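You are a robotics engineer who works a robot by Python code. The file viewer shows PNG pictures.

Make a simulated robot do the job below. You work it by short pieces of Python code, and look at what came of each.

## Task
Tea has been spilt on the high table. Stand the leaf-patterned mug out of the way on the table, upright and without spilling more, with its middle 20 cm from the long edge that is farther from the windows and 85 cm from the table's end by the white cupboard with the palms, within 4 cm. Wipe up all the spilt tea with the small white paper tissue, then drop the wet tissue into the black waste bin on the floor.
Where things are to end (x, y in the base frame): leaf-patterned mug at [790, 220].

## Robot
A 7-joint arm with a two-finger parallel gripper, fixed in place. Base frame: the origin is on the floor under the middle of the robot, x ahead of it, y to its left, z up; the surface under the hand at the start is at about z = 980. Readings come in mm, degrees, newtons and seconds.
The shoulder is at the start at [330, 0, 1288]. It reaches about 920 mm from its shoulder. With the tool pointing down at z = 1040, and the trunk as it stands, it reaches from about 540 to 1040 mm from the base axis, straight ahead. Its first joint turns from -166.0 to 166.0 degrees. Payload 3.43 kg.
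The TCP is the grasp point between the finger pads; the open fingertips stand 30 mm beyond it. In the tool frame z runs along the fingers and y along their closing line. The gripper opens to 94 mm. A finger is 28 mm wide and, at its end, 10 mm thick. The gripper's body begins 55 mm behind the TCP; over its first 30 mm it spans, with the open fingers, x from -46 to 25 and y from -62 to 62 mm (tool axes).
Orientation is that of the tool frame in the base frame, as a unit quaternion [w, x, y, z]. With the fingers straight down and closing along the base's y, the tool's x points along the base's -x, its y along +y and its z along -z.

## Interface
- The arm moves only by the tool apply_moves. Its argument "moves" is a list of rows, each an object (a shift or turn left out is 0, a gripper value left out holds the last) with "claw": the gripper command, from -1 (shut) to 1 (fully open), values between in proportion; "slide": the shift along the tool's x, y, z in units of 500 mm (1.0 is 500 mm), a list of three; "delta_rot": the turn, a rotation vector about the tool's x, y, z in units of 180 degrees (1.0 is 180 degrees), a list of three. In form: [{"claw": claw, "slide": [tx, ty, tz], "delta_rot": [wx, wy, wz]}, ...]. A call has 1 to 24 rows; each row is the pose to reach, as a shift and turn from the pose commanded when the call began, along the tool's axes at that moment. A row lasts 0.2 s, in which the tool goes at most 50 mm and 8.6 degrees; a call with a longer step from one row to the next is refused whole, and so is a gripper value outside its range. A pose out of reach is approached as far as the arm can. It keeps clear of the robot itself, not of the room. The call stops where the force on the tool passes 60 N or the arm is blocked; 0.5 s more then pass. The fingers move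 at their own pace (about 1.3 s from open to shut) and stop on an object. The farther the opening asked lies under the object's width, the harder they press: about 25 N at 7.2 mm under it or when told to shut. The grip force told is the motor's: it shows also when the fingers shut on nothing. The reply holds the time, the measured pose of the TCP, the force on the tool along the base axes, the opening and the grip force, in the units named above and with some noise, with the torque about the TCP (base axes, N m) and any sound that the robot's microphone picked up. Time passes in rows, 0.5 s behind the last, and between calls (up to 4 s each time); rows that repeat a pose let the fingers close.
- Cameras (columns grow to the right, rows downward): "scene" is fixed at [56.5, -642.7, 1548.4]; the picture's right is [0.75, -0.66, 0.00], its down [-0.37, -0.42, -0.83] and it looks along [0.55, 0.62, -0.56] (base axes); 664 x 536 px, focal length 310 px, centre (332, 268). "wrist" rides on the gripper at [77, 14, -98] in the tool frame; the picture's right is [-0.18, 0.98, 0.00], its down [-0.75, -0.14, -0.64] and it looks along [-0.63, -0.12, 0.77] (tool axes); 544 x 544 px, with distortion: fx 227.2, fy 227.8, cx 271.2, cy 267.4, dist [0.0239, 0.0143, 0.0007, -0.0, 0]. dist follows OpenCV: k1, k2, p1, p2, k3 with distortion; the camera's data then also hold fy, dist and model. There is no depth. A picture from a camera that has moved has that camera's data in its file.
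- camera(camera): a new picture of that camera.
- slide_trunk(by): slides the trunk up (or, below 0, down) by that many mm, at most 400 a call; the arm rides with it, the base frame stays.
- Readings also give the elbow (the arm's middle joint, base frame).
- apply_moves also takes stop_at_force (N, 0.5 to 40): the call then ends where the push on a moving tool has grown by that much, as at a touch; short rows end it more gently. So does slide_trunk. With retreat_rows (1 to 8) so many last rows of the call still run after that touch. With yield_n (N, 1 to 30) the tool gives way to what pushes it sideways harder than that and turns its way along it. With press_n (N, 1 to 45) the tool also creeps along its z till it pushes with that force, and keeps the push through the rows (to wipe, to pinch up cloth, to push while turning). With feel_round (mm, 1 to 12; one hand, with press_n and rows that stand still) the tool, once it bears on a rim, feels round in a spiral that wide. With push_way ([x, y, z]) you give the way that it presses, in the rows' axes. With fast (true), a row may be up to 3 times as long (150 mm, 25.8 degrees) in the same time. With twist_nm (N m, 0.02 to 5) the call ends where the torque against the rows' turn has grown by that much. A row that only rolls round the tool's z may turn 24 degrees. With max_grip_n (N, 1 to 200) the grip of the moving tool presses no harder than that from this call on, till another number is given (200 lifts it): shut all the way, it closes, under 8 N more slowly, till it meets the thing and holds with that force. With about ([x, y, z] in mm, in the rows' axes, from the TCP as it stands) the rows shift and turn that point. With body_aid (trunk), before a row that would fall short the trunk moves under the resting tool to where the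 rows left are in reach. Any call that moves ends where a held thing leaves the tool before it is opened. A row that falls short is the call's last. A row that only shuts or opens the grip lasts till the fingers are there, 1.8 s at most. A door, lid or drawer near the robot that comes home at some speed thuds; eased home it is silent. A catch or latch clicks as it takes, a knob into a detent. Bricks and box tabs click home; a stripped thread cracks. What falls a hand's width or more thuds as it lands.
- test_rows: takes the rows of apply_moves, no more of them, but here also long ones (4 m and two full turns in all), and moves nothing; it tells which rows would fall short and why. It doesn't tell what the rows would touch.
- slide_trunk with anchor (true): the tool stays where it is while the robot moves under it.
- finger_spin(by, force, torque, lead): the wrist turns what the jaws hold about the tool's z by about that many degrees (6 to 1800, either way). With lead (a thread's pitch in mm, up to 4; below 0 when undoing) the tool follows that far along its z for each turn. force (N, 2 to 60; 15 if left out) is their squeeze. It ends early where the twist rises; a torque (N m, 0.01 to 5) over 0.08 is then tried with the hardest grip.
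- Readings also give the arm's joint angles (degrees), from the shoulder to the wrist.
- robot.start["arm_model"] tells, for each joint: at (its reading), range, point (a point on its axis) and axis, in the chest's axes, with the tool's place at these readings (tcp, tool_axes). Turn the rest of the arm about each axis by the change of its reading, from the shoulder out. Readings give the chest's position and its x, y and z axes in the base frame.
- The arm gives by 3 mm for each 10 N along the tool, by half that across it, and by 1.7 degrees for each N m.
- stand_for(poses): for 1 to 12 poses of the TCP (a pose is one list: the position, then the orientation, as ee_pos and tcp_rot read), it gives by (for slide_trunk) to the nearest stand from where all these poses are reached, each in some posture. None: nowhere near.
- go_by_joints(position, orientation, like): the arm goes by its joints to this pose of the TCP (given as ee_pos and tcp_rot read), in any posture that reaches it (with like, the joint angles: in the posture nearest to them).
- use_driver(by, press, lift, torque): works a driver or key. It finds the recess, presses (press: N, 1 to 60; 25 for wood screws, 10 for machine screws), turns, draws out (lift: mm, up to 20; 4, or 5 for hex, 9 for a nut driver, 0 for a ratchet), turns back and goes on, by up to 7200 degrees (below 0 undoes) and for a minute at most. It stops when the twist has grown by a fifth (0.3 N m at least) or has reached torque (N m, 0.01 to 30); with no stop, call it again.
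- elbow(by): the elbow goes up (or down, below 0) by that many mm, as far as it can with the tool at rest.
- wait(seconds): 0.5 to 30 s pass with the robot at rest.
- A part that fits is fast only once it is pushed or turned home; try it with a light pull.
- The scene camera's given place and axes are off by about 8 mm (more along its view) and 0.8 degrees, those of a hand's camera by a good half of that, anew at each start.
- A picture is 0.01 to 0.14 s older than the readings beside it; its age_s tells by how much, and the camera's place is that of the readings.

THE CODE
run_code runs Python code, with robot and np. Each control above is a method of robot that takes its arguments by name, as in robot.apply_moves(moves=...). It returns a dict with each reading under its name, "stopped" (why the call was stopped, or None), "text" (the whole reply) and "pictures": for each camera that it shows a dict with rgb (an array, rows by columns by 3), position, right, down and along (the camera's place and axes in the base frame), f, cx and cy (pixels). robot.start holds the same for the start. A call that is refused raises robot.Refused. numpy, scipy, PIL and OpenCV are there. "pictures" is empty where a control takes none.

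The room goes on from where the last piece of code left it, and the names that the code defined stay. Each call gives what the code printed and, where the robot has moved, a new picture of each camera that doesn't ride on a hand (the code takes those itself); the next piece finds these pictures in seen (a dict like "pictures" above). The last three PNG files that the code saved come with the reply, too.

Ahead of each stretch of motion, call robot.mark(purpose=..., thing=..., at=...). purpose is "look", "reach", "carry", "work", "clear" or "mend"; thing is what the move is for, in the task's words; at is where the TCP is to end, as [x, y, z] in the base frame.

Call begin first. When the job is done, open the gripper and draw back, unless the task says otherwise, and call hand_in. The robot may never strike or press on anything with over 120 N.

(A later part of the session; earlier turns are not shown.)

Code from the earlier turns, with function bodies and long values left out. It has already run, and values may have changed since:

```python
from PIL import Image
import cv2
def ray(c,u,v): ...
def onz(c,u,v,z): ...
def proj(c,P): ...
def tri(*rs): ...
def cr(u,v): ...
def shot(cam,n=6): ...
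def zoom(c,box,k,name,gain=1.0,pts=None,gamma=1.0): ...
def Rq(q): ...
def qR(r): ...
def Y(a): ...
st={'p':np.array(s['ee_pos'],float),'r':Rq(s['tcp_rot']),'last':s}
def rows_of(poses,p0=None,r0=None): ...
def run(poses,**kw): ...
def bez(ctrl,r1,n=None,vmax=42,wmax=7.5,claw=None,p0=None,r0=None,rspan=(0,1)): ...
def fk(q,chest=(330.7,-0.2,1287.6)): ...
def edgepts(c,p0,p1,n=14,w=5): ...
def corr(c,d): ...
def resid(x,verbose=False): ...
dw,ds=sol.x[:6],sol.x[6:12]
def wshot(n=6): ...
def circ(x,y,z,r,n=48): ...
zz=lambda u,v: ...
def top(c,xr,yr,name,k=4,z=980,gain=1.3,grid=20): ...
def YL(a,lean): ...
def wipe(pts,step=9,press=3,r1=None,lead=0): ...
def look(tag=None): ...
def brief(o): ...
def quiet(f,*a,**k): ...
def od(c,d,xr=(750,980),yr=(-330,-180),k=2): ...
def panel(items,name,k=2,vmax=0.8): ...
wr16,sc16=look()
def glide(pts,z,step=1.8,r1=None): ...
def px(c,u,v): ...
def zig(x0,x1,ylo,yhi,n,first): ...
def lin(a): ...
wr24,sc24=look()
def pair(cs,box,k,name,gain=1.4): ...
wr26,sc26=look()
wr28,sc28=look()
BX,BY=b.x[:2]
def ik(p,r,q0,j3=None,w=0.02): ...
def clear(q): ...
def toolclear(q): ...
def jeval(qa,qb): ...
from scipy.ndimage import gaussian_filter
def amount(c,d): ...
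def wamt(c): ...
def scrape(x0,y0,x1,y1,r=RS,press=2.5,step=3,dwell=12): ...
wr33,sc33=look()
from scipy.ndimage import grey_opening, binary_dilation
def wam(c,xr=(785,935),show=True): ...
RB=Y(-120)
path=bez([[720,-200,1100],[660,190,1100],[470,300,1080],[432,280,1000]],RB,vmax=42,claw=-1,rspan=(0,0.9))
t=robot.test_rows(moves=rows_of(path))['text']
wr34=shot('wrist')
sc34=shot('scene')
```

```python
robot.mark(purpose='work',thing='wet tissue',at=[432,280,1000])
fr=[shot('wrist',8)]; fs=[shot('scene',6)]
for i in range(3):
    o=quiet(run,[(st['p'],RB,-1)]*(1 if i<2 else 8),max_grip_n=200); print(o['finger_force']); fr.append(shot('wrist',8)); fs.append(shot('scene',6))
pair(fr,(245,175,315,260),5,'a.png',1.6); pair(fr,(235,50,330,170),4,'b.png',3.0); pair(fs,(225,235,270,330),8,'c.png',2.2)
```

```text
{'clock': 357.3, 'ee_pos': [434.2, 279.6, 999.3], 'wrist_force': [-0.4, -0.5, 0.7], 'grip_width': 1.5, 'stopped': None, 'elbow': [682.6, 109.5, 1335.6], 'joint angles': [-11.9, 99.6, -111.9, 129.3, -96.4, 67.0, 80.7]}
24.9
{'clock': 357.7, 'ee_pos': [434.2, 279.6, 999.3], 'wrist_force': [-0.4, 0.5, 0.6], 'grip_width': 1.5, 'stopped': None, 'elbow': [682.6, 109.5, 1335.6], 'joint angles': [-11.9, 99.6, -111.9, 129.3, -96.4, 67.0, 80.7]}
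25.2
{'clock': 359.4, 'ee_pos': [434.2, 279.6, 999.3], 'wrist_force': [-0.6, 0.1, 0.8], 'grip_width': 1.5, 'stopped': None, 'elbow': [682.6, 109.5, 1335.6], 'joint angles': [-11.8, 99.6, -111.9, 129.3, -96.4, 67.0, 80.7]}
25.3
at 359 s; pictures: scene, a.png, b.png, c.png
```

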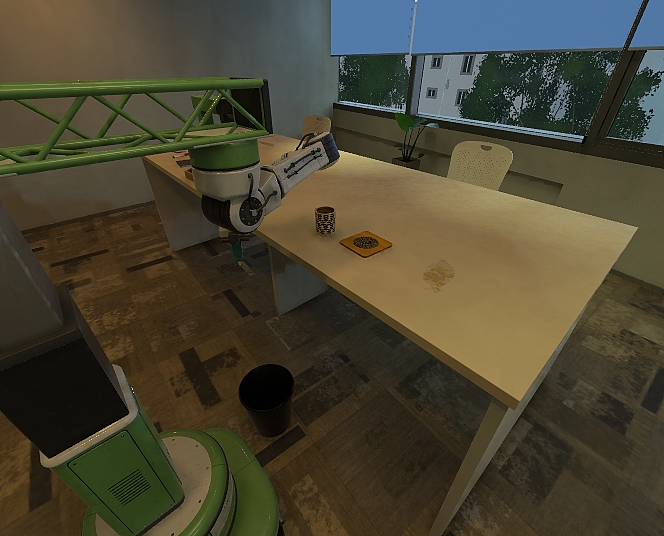

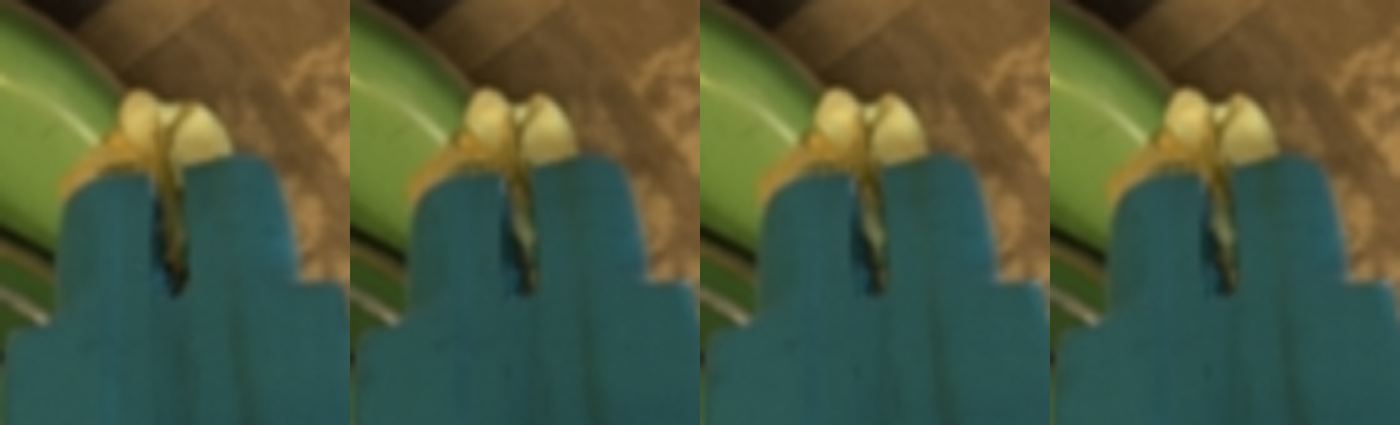

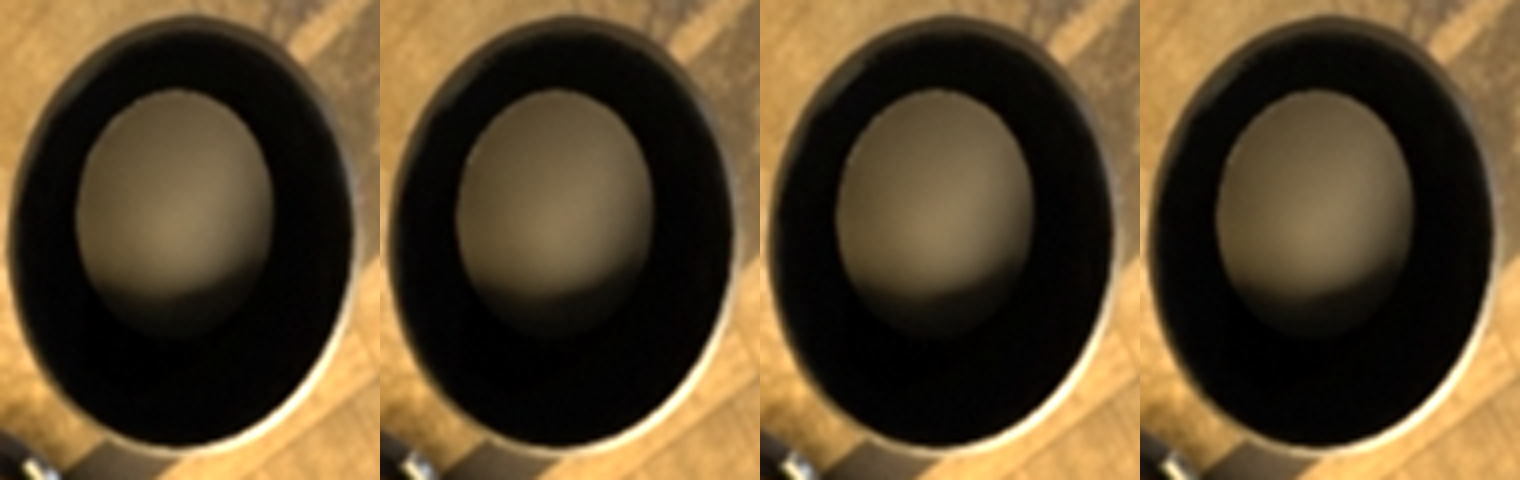

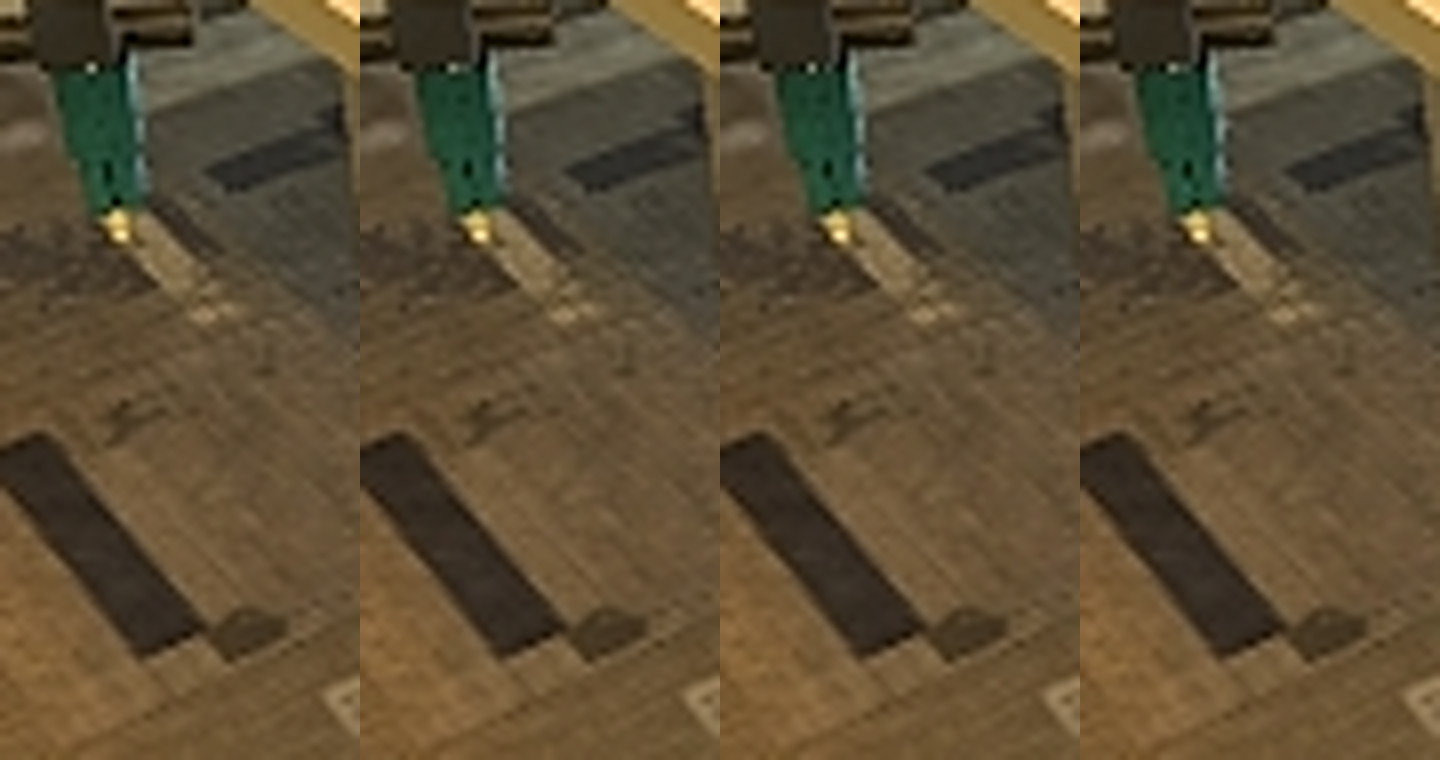

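```python
q=np.array(st['last']['joint angles'])
for z in range(980,690,-20):
    q,e=ik(np.array([432-(1000-z)*0.08,280-(1000-z)*0.08,z]),RB,q,w=0.05)
    if z%40==20: print(z,q,fk(q)[2][3],clear(q))
robot.mark(purpose='carry',thing='wet tissue',at=[418,265,820])
path=[([432-(1000-z)*0.08,280-(1000-z)*0.08,z],RB,-1) for z in (988,966,940,912,888)]
o=quiet(run,path); q=np.array(o['joint angles']); print(clear(q))
for z in range(868,690,-20):
    q,e=ik(np.array([432-(1000-z)*0.08,280-(1000-z)*0.08,z]),RB,q,w=0.05); print(z,q,fk(q)[2][3],clear(q))
```

```text
980 [ -12.9   97.6 -114.1  128.7  -99.4   66.5   82. ] [ 683.2  115.8 1321.7] (211, 250)
940 [ -14.4   93.3 -118.6  126.9 -105.4   65.3   83.8] [ 682.   124.1 1291.2] (190, 224)
900 [ -15.6   88.9 -122.7  124.3 -110.8   64.1   85. ] [ 678.8  129.9 1260.4] (177, 200)
860 [ -16.6   84.5 -126.4  120.9 -115.7   62.7   85.7] [ 673.6  133.7 1230.1] (165, 178)
820 [ -17.5   80.1 -129.7  116.9 -120.    61.    85.9] [ 666.4  135.9 1200.6] (137, 161)
780 [ -18.3   75.8 -132.6  112.2 -123.7   59.    85.7] [ 657.3  136.9 1172.1] (113, 148)
740 [ -19.1   71.4 -135.   106.8 -126.7   56.6   85.1] [ 646.1  137.2 1144.6] (90, 141)
700 [ -20.    67.1 -137.1  100.8 -129.    53.9   84.1] [ 632.7  136.9 1118. ] (72, 142)
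{'clock': 360.9, 'ee_pos': [423.7, 269.9, 888.3], 'wrist_force': [0.0, 0.2, -0.7], 'grip_width': 1.5, 'stopped': None, 'elbow': [677.4, 135.2, 1254.0], 'joint angles': [-15.9, 87.9, -124.2, 123.4, -112.2, 63.3, 85.4]}
(173, 194)
868 [ -16.7   85.6 -125.9  121.6 -114.7   62.7   85.8] [ 674.5  134.4 1237.7] (171, 183)
848 [ -17.1   83.4 -127.7  119.8 -117.    61.9   86. ] [ 671.4  135.9 1222.7] (157, 173)
828 [ -17.6   81.2 -129.3  117.8 -119.1   61.1   86.1] [ 667.8  137.  1207.9] (143, 165)
808 [ -18.    79.  -130.8  115.6 -121.1   60.2   86.1] [ 663.7  137.7 1193.3] (130, 157)
788 [ -18.4   76.9 -132.2  113.2 -122.9   59.2   86. ] [ 659.1  138.2 1179. ] (118, 150)
768 [ -18.8   74.7 -133.5  110.7 -124.6   58.1   85.8] [ 653.9  138.5 1164.9] (106, 145)
748 [ -19.2   72.5 -134.8  108.  -126.    56.9   85.5] [ 648.3  138.6 1151.1] (95, 141)
728 [ -19.6   70.3 -135.9  105.1 -127.4   55.6   85. ] [ 642.1  138.6 1137.6] (85, 140)
708 [ -20.1   68.1 -136.8  102.  -128.5   54.2   84.5] [ 635.4  138.4 1124.2] (76, 141)
at 361 s; pictures: scene
```

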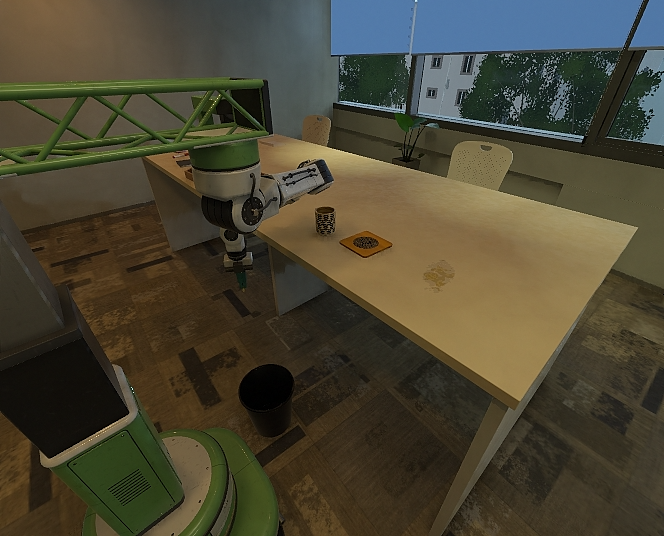

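```python
robot.mark(purpose='carry',thing='wet tissue',at=[422,252,795])
o=quiet(run,bez([[422,252,795]],RB,vmax=26,claw=-1)); print(clear(np.array(o['joint angles'])))
if not o['stopped']:
    robot.mark(purpose='clear',thing='wet tissue',at=[422,252,795])
    o=run([(st['p'],RB,1)]*2)
wr35=shot('wrist'); sc35=shot('scene')
zoom(wr35,(0,0,544,400),2,'a.png',1.6); zoom(sc35,(205,260,325,445),6,'b.png',2.0)
```

```text
{'clock': 362.2, 'ee_pos': [422.9, 251.3, 795.4], 'wrist_force': [0.1, -0.8, 0.0], 'grip_width': 1.5, 'stopped': None, 'elbow': [664.0, 128.9, 1184.4], 'joint angles': [-16.3, 78.1, -132.9, 115.2, -123.2, 59.0, 85.7]}
(119, 155)
clock: 364.3
ee_pos: [422.6, 253.0, 796.1]
tcp_rot: [0.0, 0.867, 0.498, -0.002]
wrist_force: [0.0, 0.5, -0.1]
mean force: [-0.02, -0.17, -0.04]
torque: [0.01, 0.0, -0.03]
grip_width: 94.2
finger_force: 0.1
joint angles: [-16.2, 78.1, -132.9, 115.3, -123.1, 59.0, 85.7]
elbow: [667.0, 127.9, 1188.9]
joints allow a turn about the tool's z of: [150.0, -270.0]
trunk travel left (down, up): [-484.0, 126.0]
chest position: [330.2, 0.3, 1288.8]
chest axes: [[1.0, 0.0, -0.0002], [0.0, 1.0, -0.0001], [0.0002, 0.0001, 1.0]]
stops so far: 1, the hardest at 76 N
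at 365 s; pictures: scene, a.png, b.png
```

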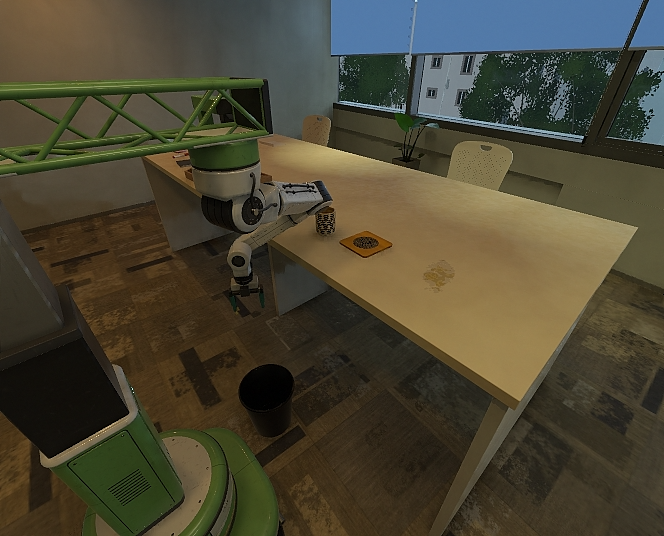

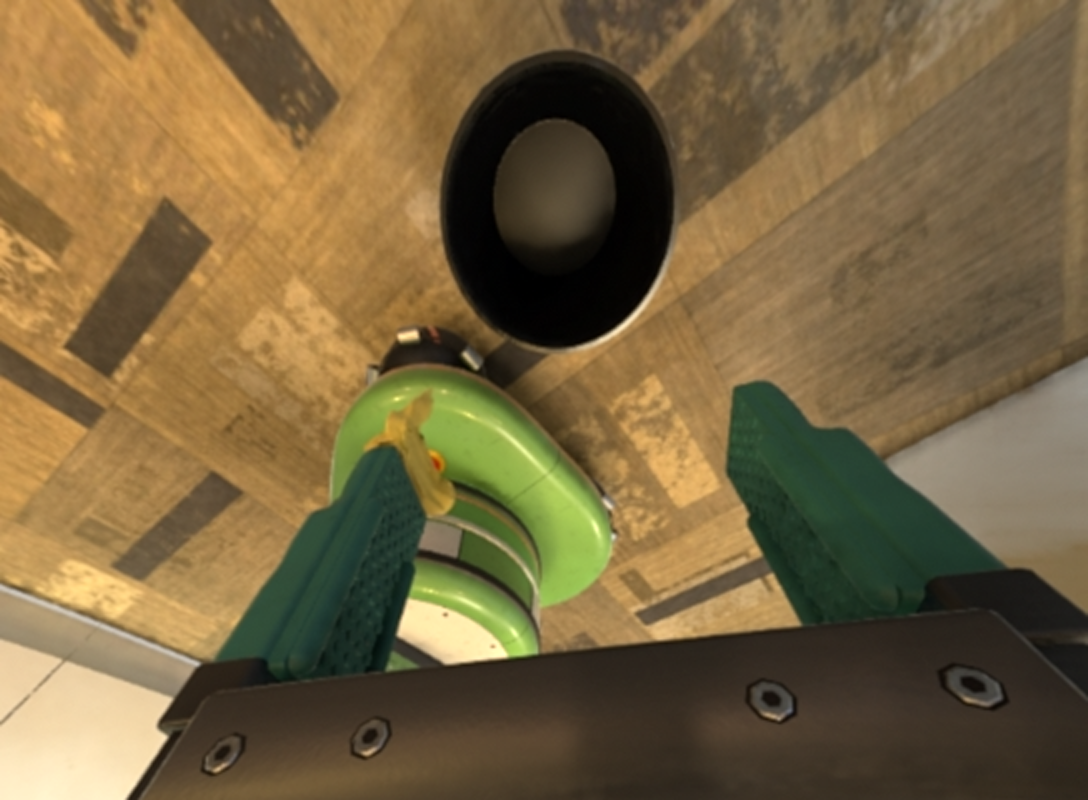

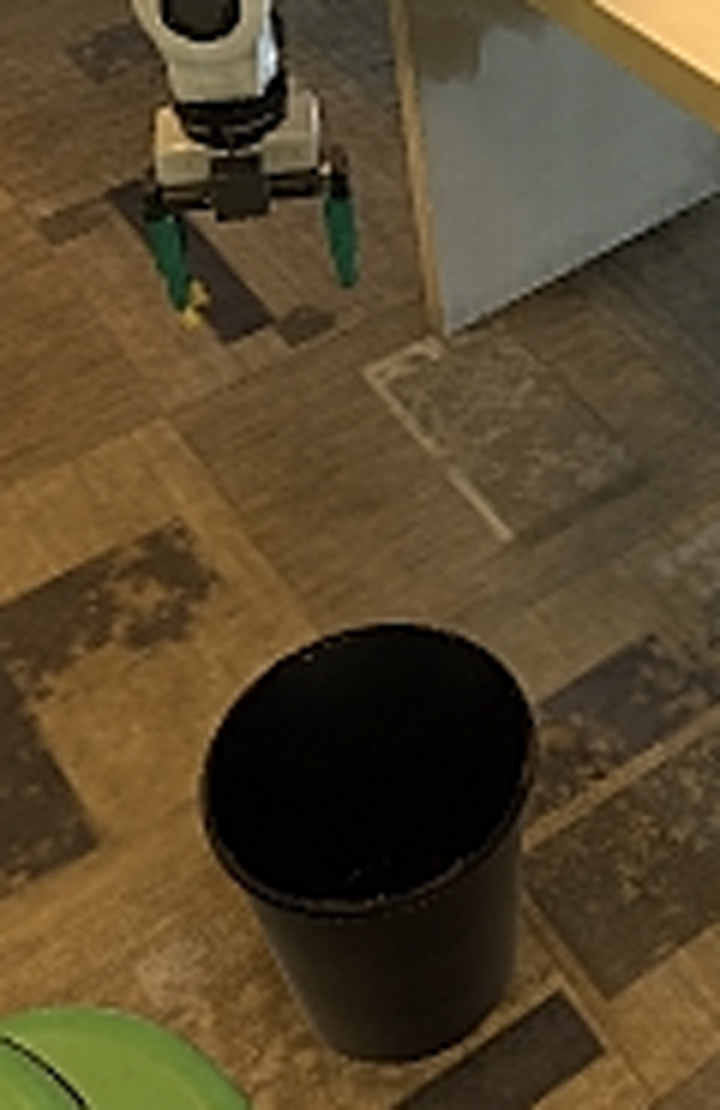

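```python
o=robot.wait(seconds=4); print(o['text'])
wr36=shot('wrist'); sc36=shot('scene')
pair([wr35,wr36],(160,20,350,280),4,'a.png',1.6); pair([sc35,sc36],(222,285,272,325),14,'b.png',2.0)
```

```text
clock: 369.3
ee_pos: [422.6, 253.0, 796.1]
tcp_rot: [0.001, 0.866, 0.5, -0.002]
wrist_force: [0.8, -0.4, 0.1]
mean force: [-0.04, 0.0, -0.03]
torque: [0.02, 0.01, 0.01]
grip_width: 94.2
finger_force: 0.1
joint angles: [-16.2, 78.1, -132.9, 115.3, -123.1, 59.0, 85.7]
elbow: [667.0, 127.9, 1188.9]
trunk travel left (down, up): [-484.0, 126.0]
chest position: [330.2, 0.3, 1288.8]
chest axes: [[1.0, 0.0, -0.0002], [0.0, 1.0, -0.0001], [0.0002, 0.0001, 1.0]]
stops so far: 1, the hardest at 76 N
at 369 s; pictures: scene, a.png, b.png
```

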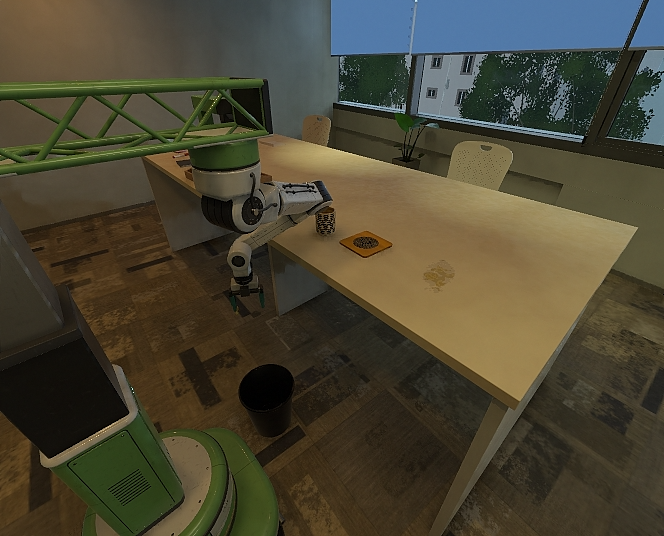

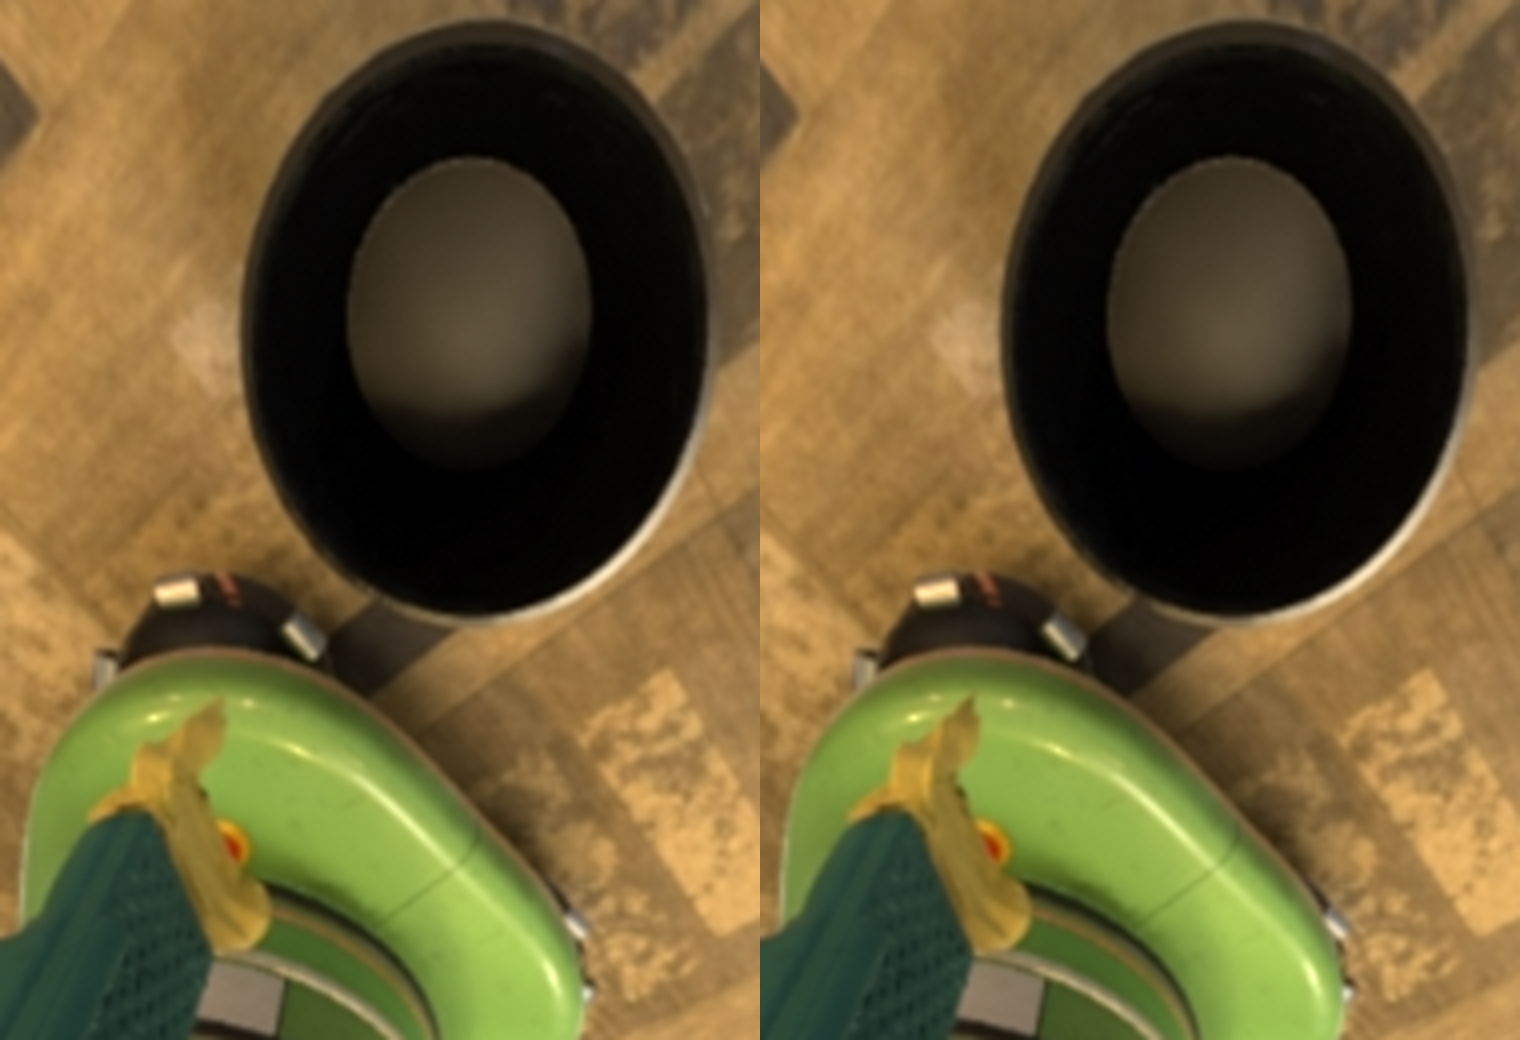

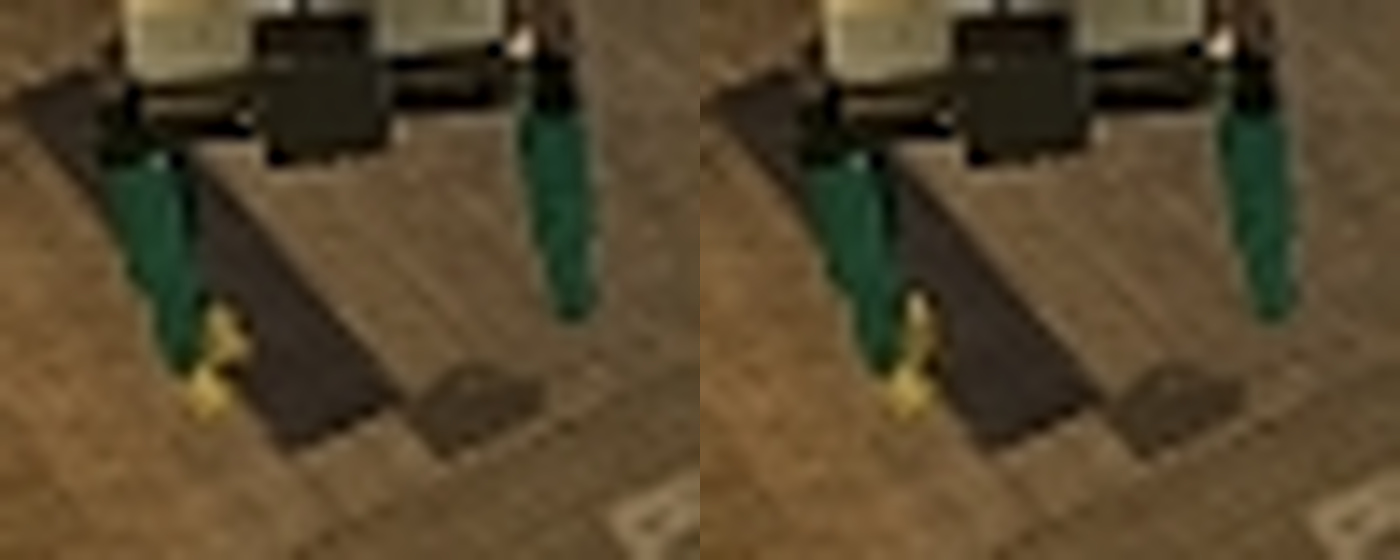

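```python
robot.mark(purpose='mend',thing='wet tissue',at=[436,240,930])
q,e=ik(np.array([436,240,810.]),RB,np.array(o['joint angles']),w=0.05); print(clear(q))
o=quiet(run,bez([[436,240,940]],RB,vmax=45,claw=-0.1))
shake=[([436,240,z],RB,-0.1) for z in (820,820,940,820,820,940,940)]
t=robot.test_rows(moves=rows_of(shake))['text']; print(t)
if 'every row' in t: o=run(shake,fast=True)
wr37=shot('wrist'); sc37=shot('scene')
zoom(wr37,(0,0,544,400),2,'a.png',1.6); zoom(sc37,(205,240,325,445),5,'b.png',2.0)
```

```text
(124, 164)
{'clock': 370.6, 'ee_pos': [437.0, 240.0, 941.6], 'wrist_force': [-1.0, 0.0, -0.3], 'grip_width': 42.0, 'stopped': None, 'elbow': [689.4, 96.7, 1300.4], 'joint angles': [-10.0, 95.7, -121.1, 132.3, -107.7, 63.3, 85.0]}
every row is in reach
clock: 373.0
ee_pos: [436.7, 238.3, 939.1]
tcp_rot: [-0.001, 0.866, 0.5, 0.001]
wrist_force: [-0.5, -0.1, 0.5]
torque: [0.01, 0.01, 0.02]
grip_width: 42.0
finger_force: 0.0
joint angles: [-10.4, 95.0, -121.7, 132.0, -108.7, 63.4, 85.7]
elbow: [689.8, 99.1, 1305.5]
joints allow a turn about the tool's z of: [110.0, -140.0]
trunk travel left (down, up): [-484.0, 126.0]
chest position: [331.1, -0.1, 1290.8]
chest axes: [[1.0, 0.0, -0.0004], [0.0, 1.0, -0.0002], [0.0004, 0.0002, 1.0]]
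stops so far: 1, the hardest at 76 N
at 373 s; pictures: scene, a.png, b.png
```

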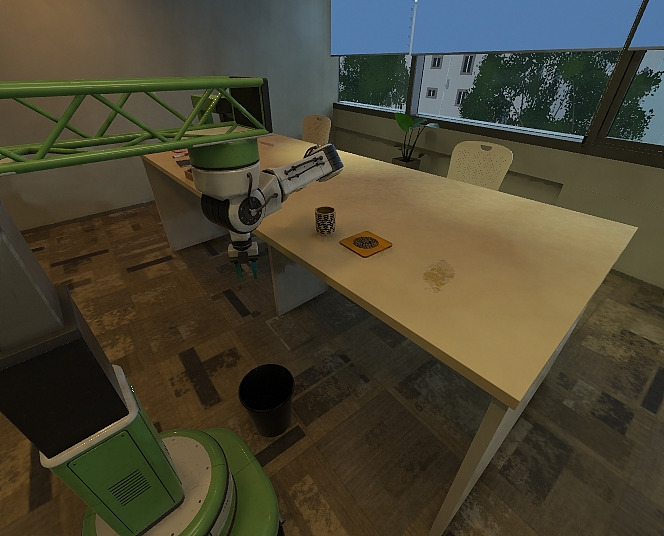

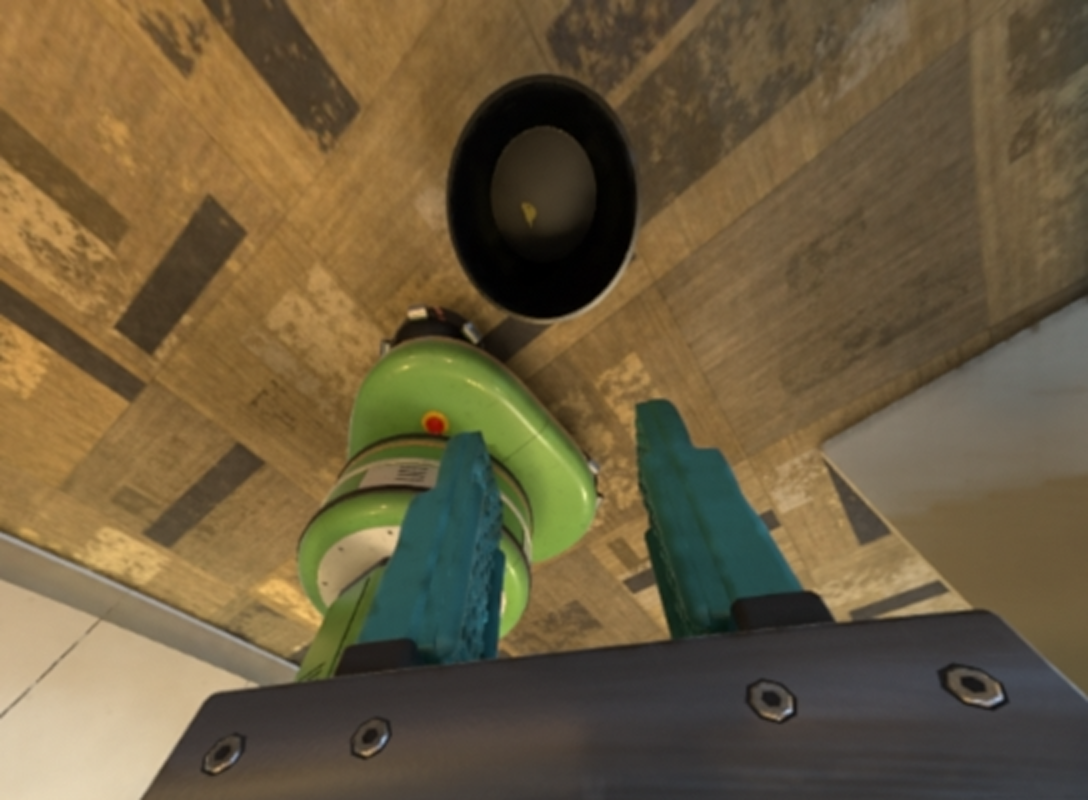

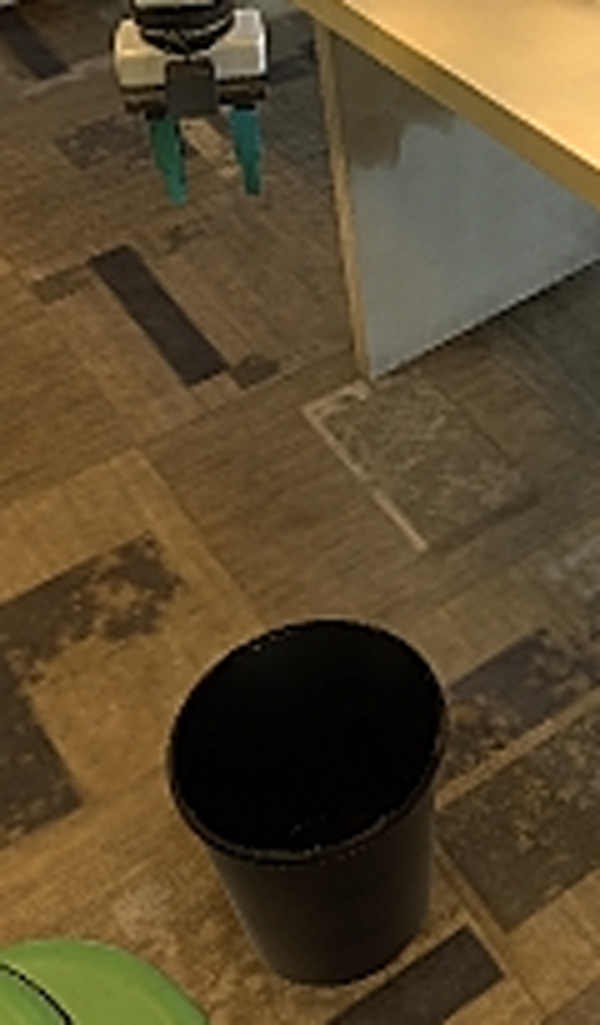

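```python
robot.mark(purpose='clear',thing='black waste bin',at=[440,280,1020])
o=quiet(run,bez([[440,280,1020]],RB,vmax=25,claw=1))
sc38=shot('scene'); S=corr(sc38,ds)
zz=zoom(sc38,(290,170,490,300),6,'a.png',1.5,pts=proj(S,circ(790,220,1079,40,24)))
print('mug rim centre',onz(S,*zz(213,239),1079))
```

```text
{'clock': 374.3, 'ee_pos': [440.7, 280.3, 1020.6], 'wrist_force': [0.0, -1.4, 0.8], 'grip_width': 93.5, 'stopped': None, 'elbow': [685.0, 102.1, 1359.8], 'joint angles': [-10.3, 102.8, -110.4, 129.7, -92.9, 66.1, 78.5]}
mug rim centre [ 794.9  223.8 1079. ]
at 374 s; pictures: scene, a.png
```

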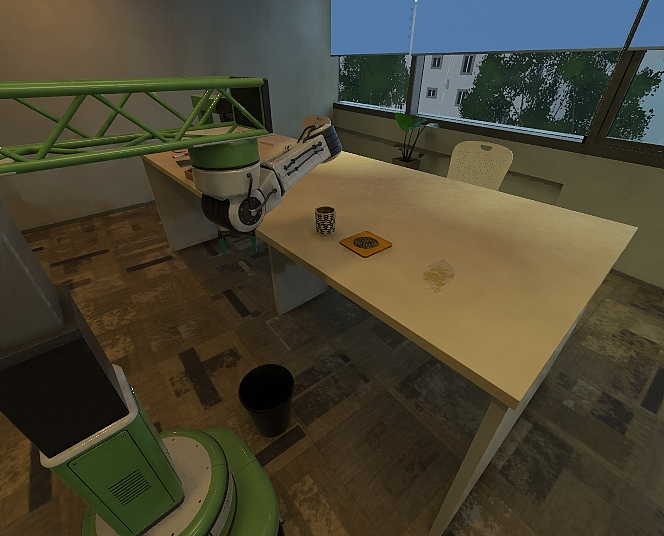

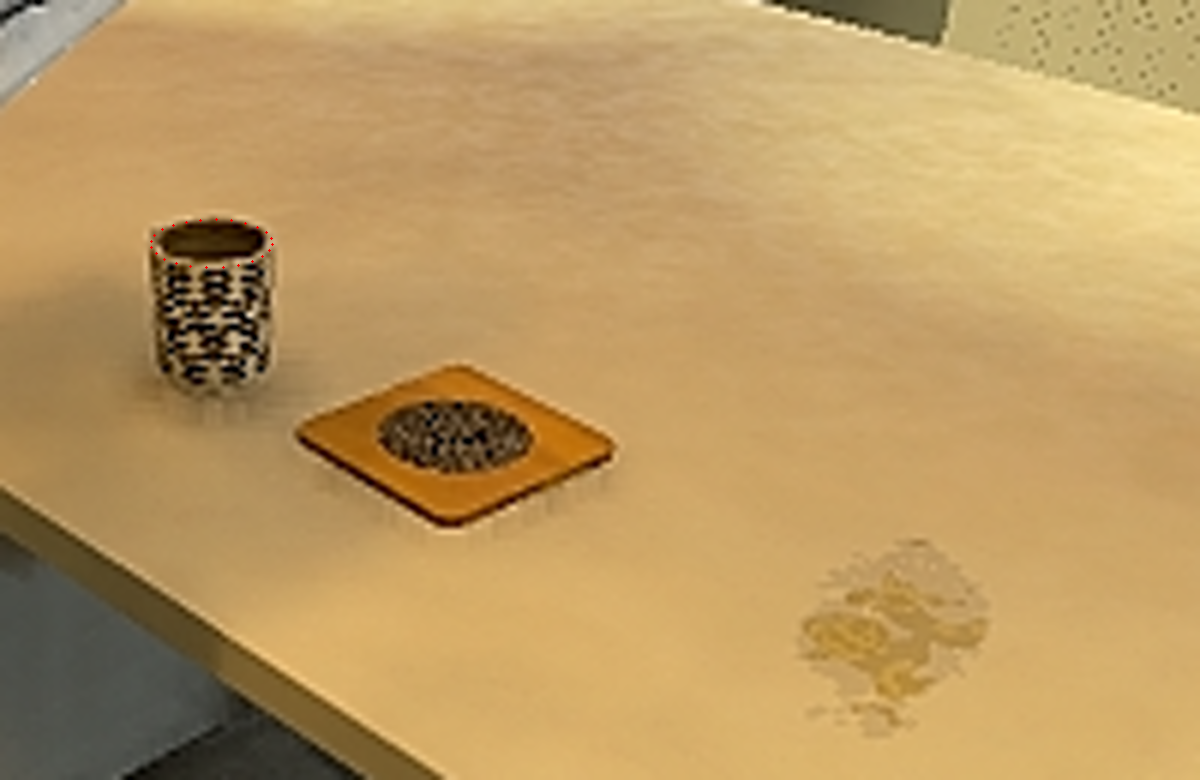

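Request:
hand_in()

```text
Handed in.
```

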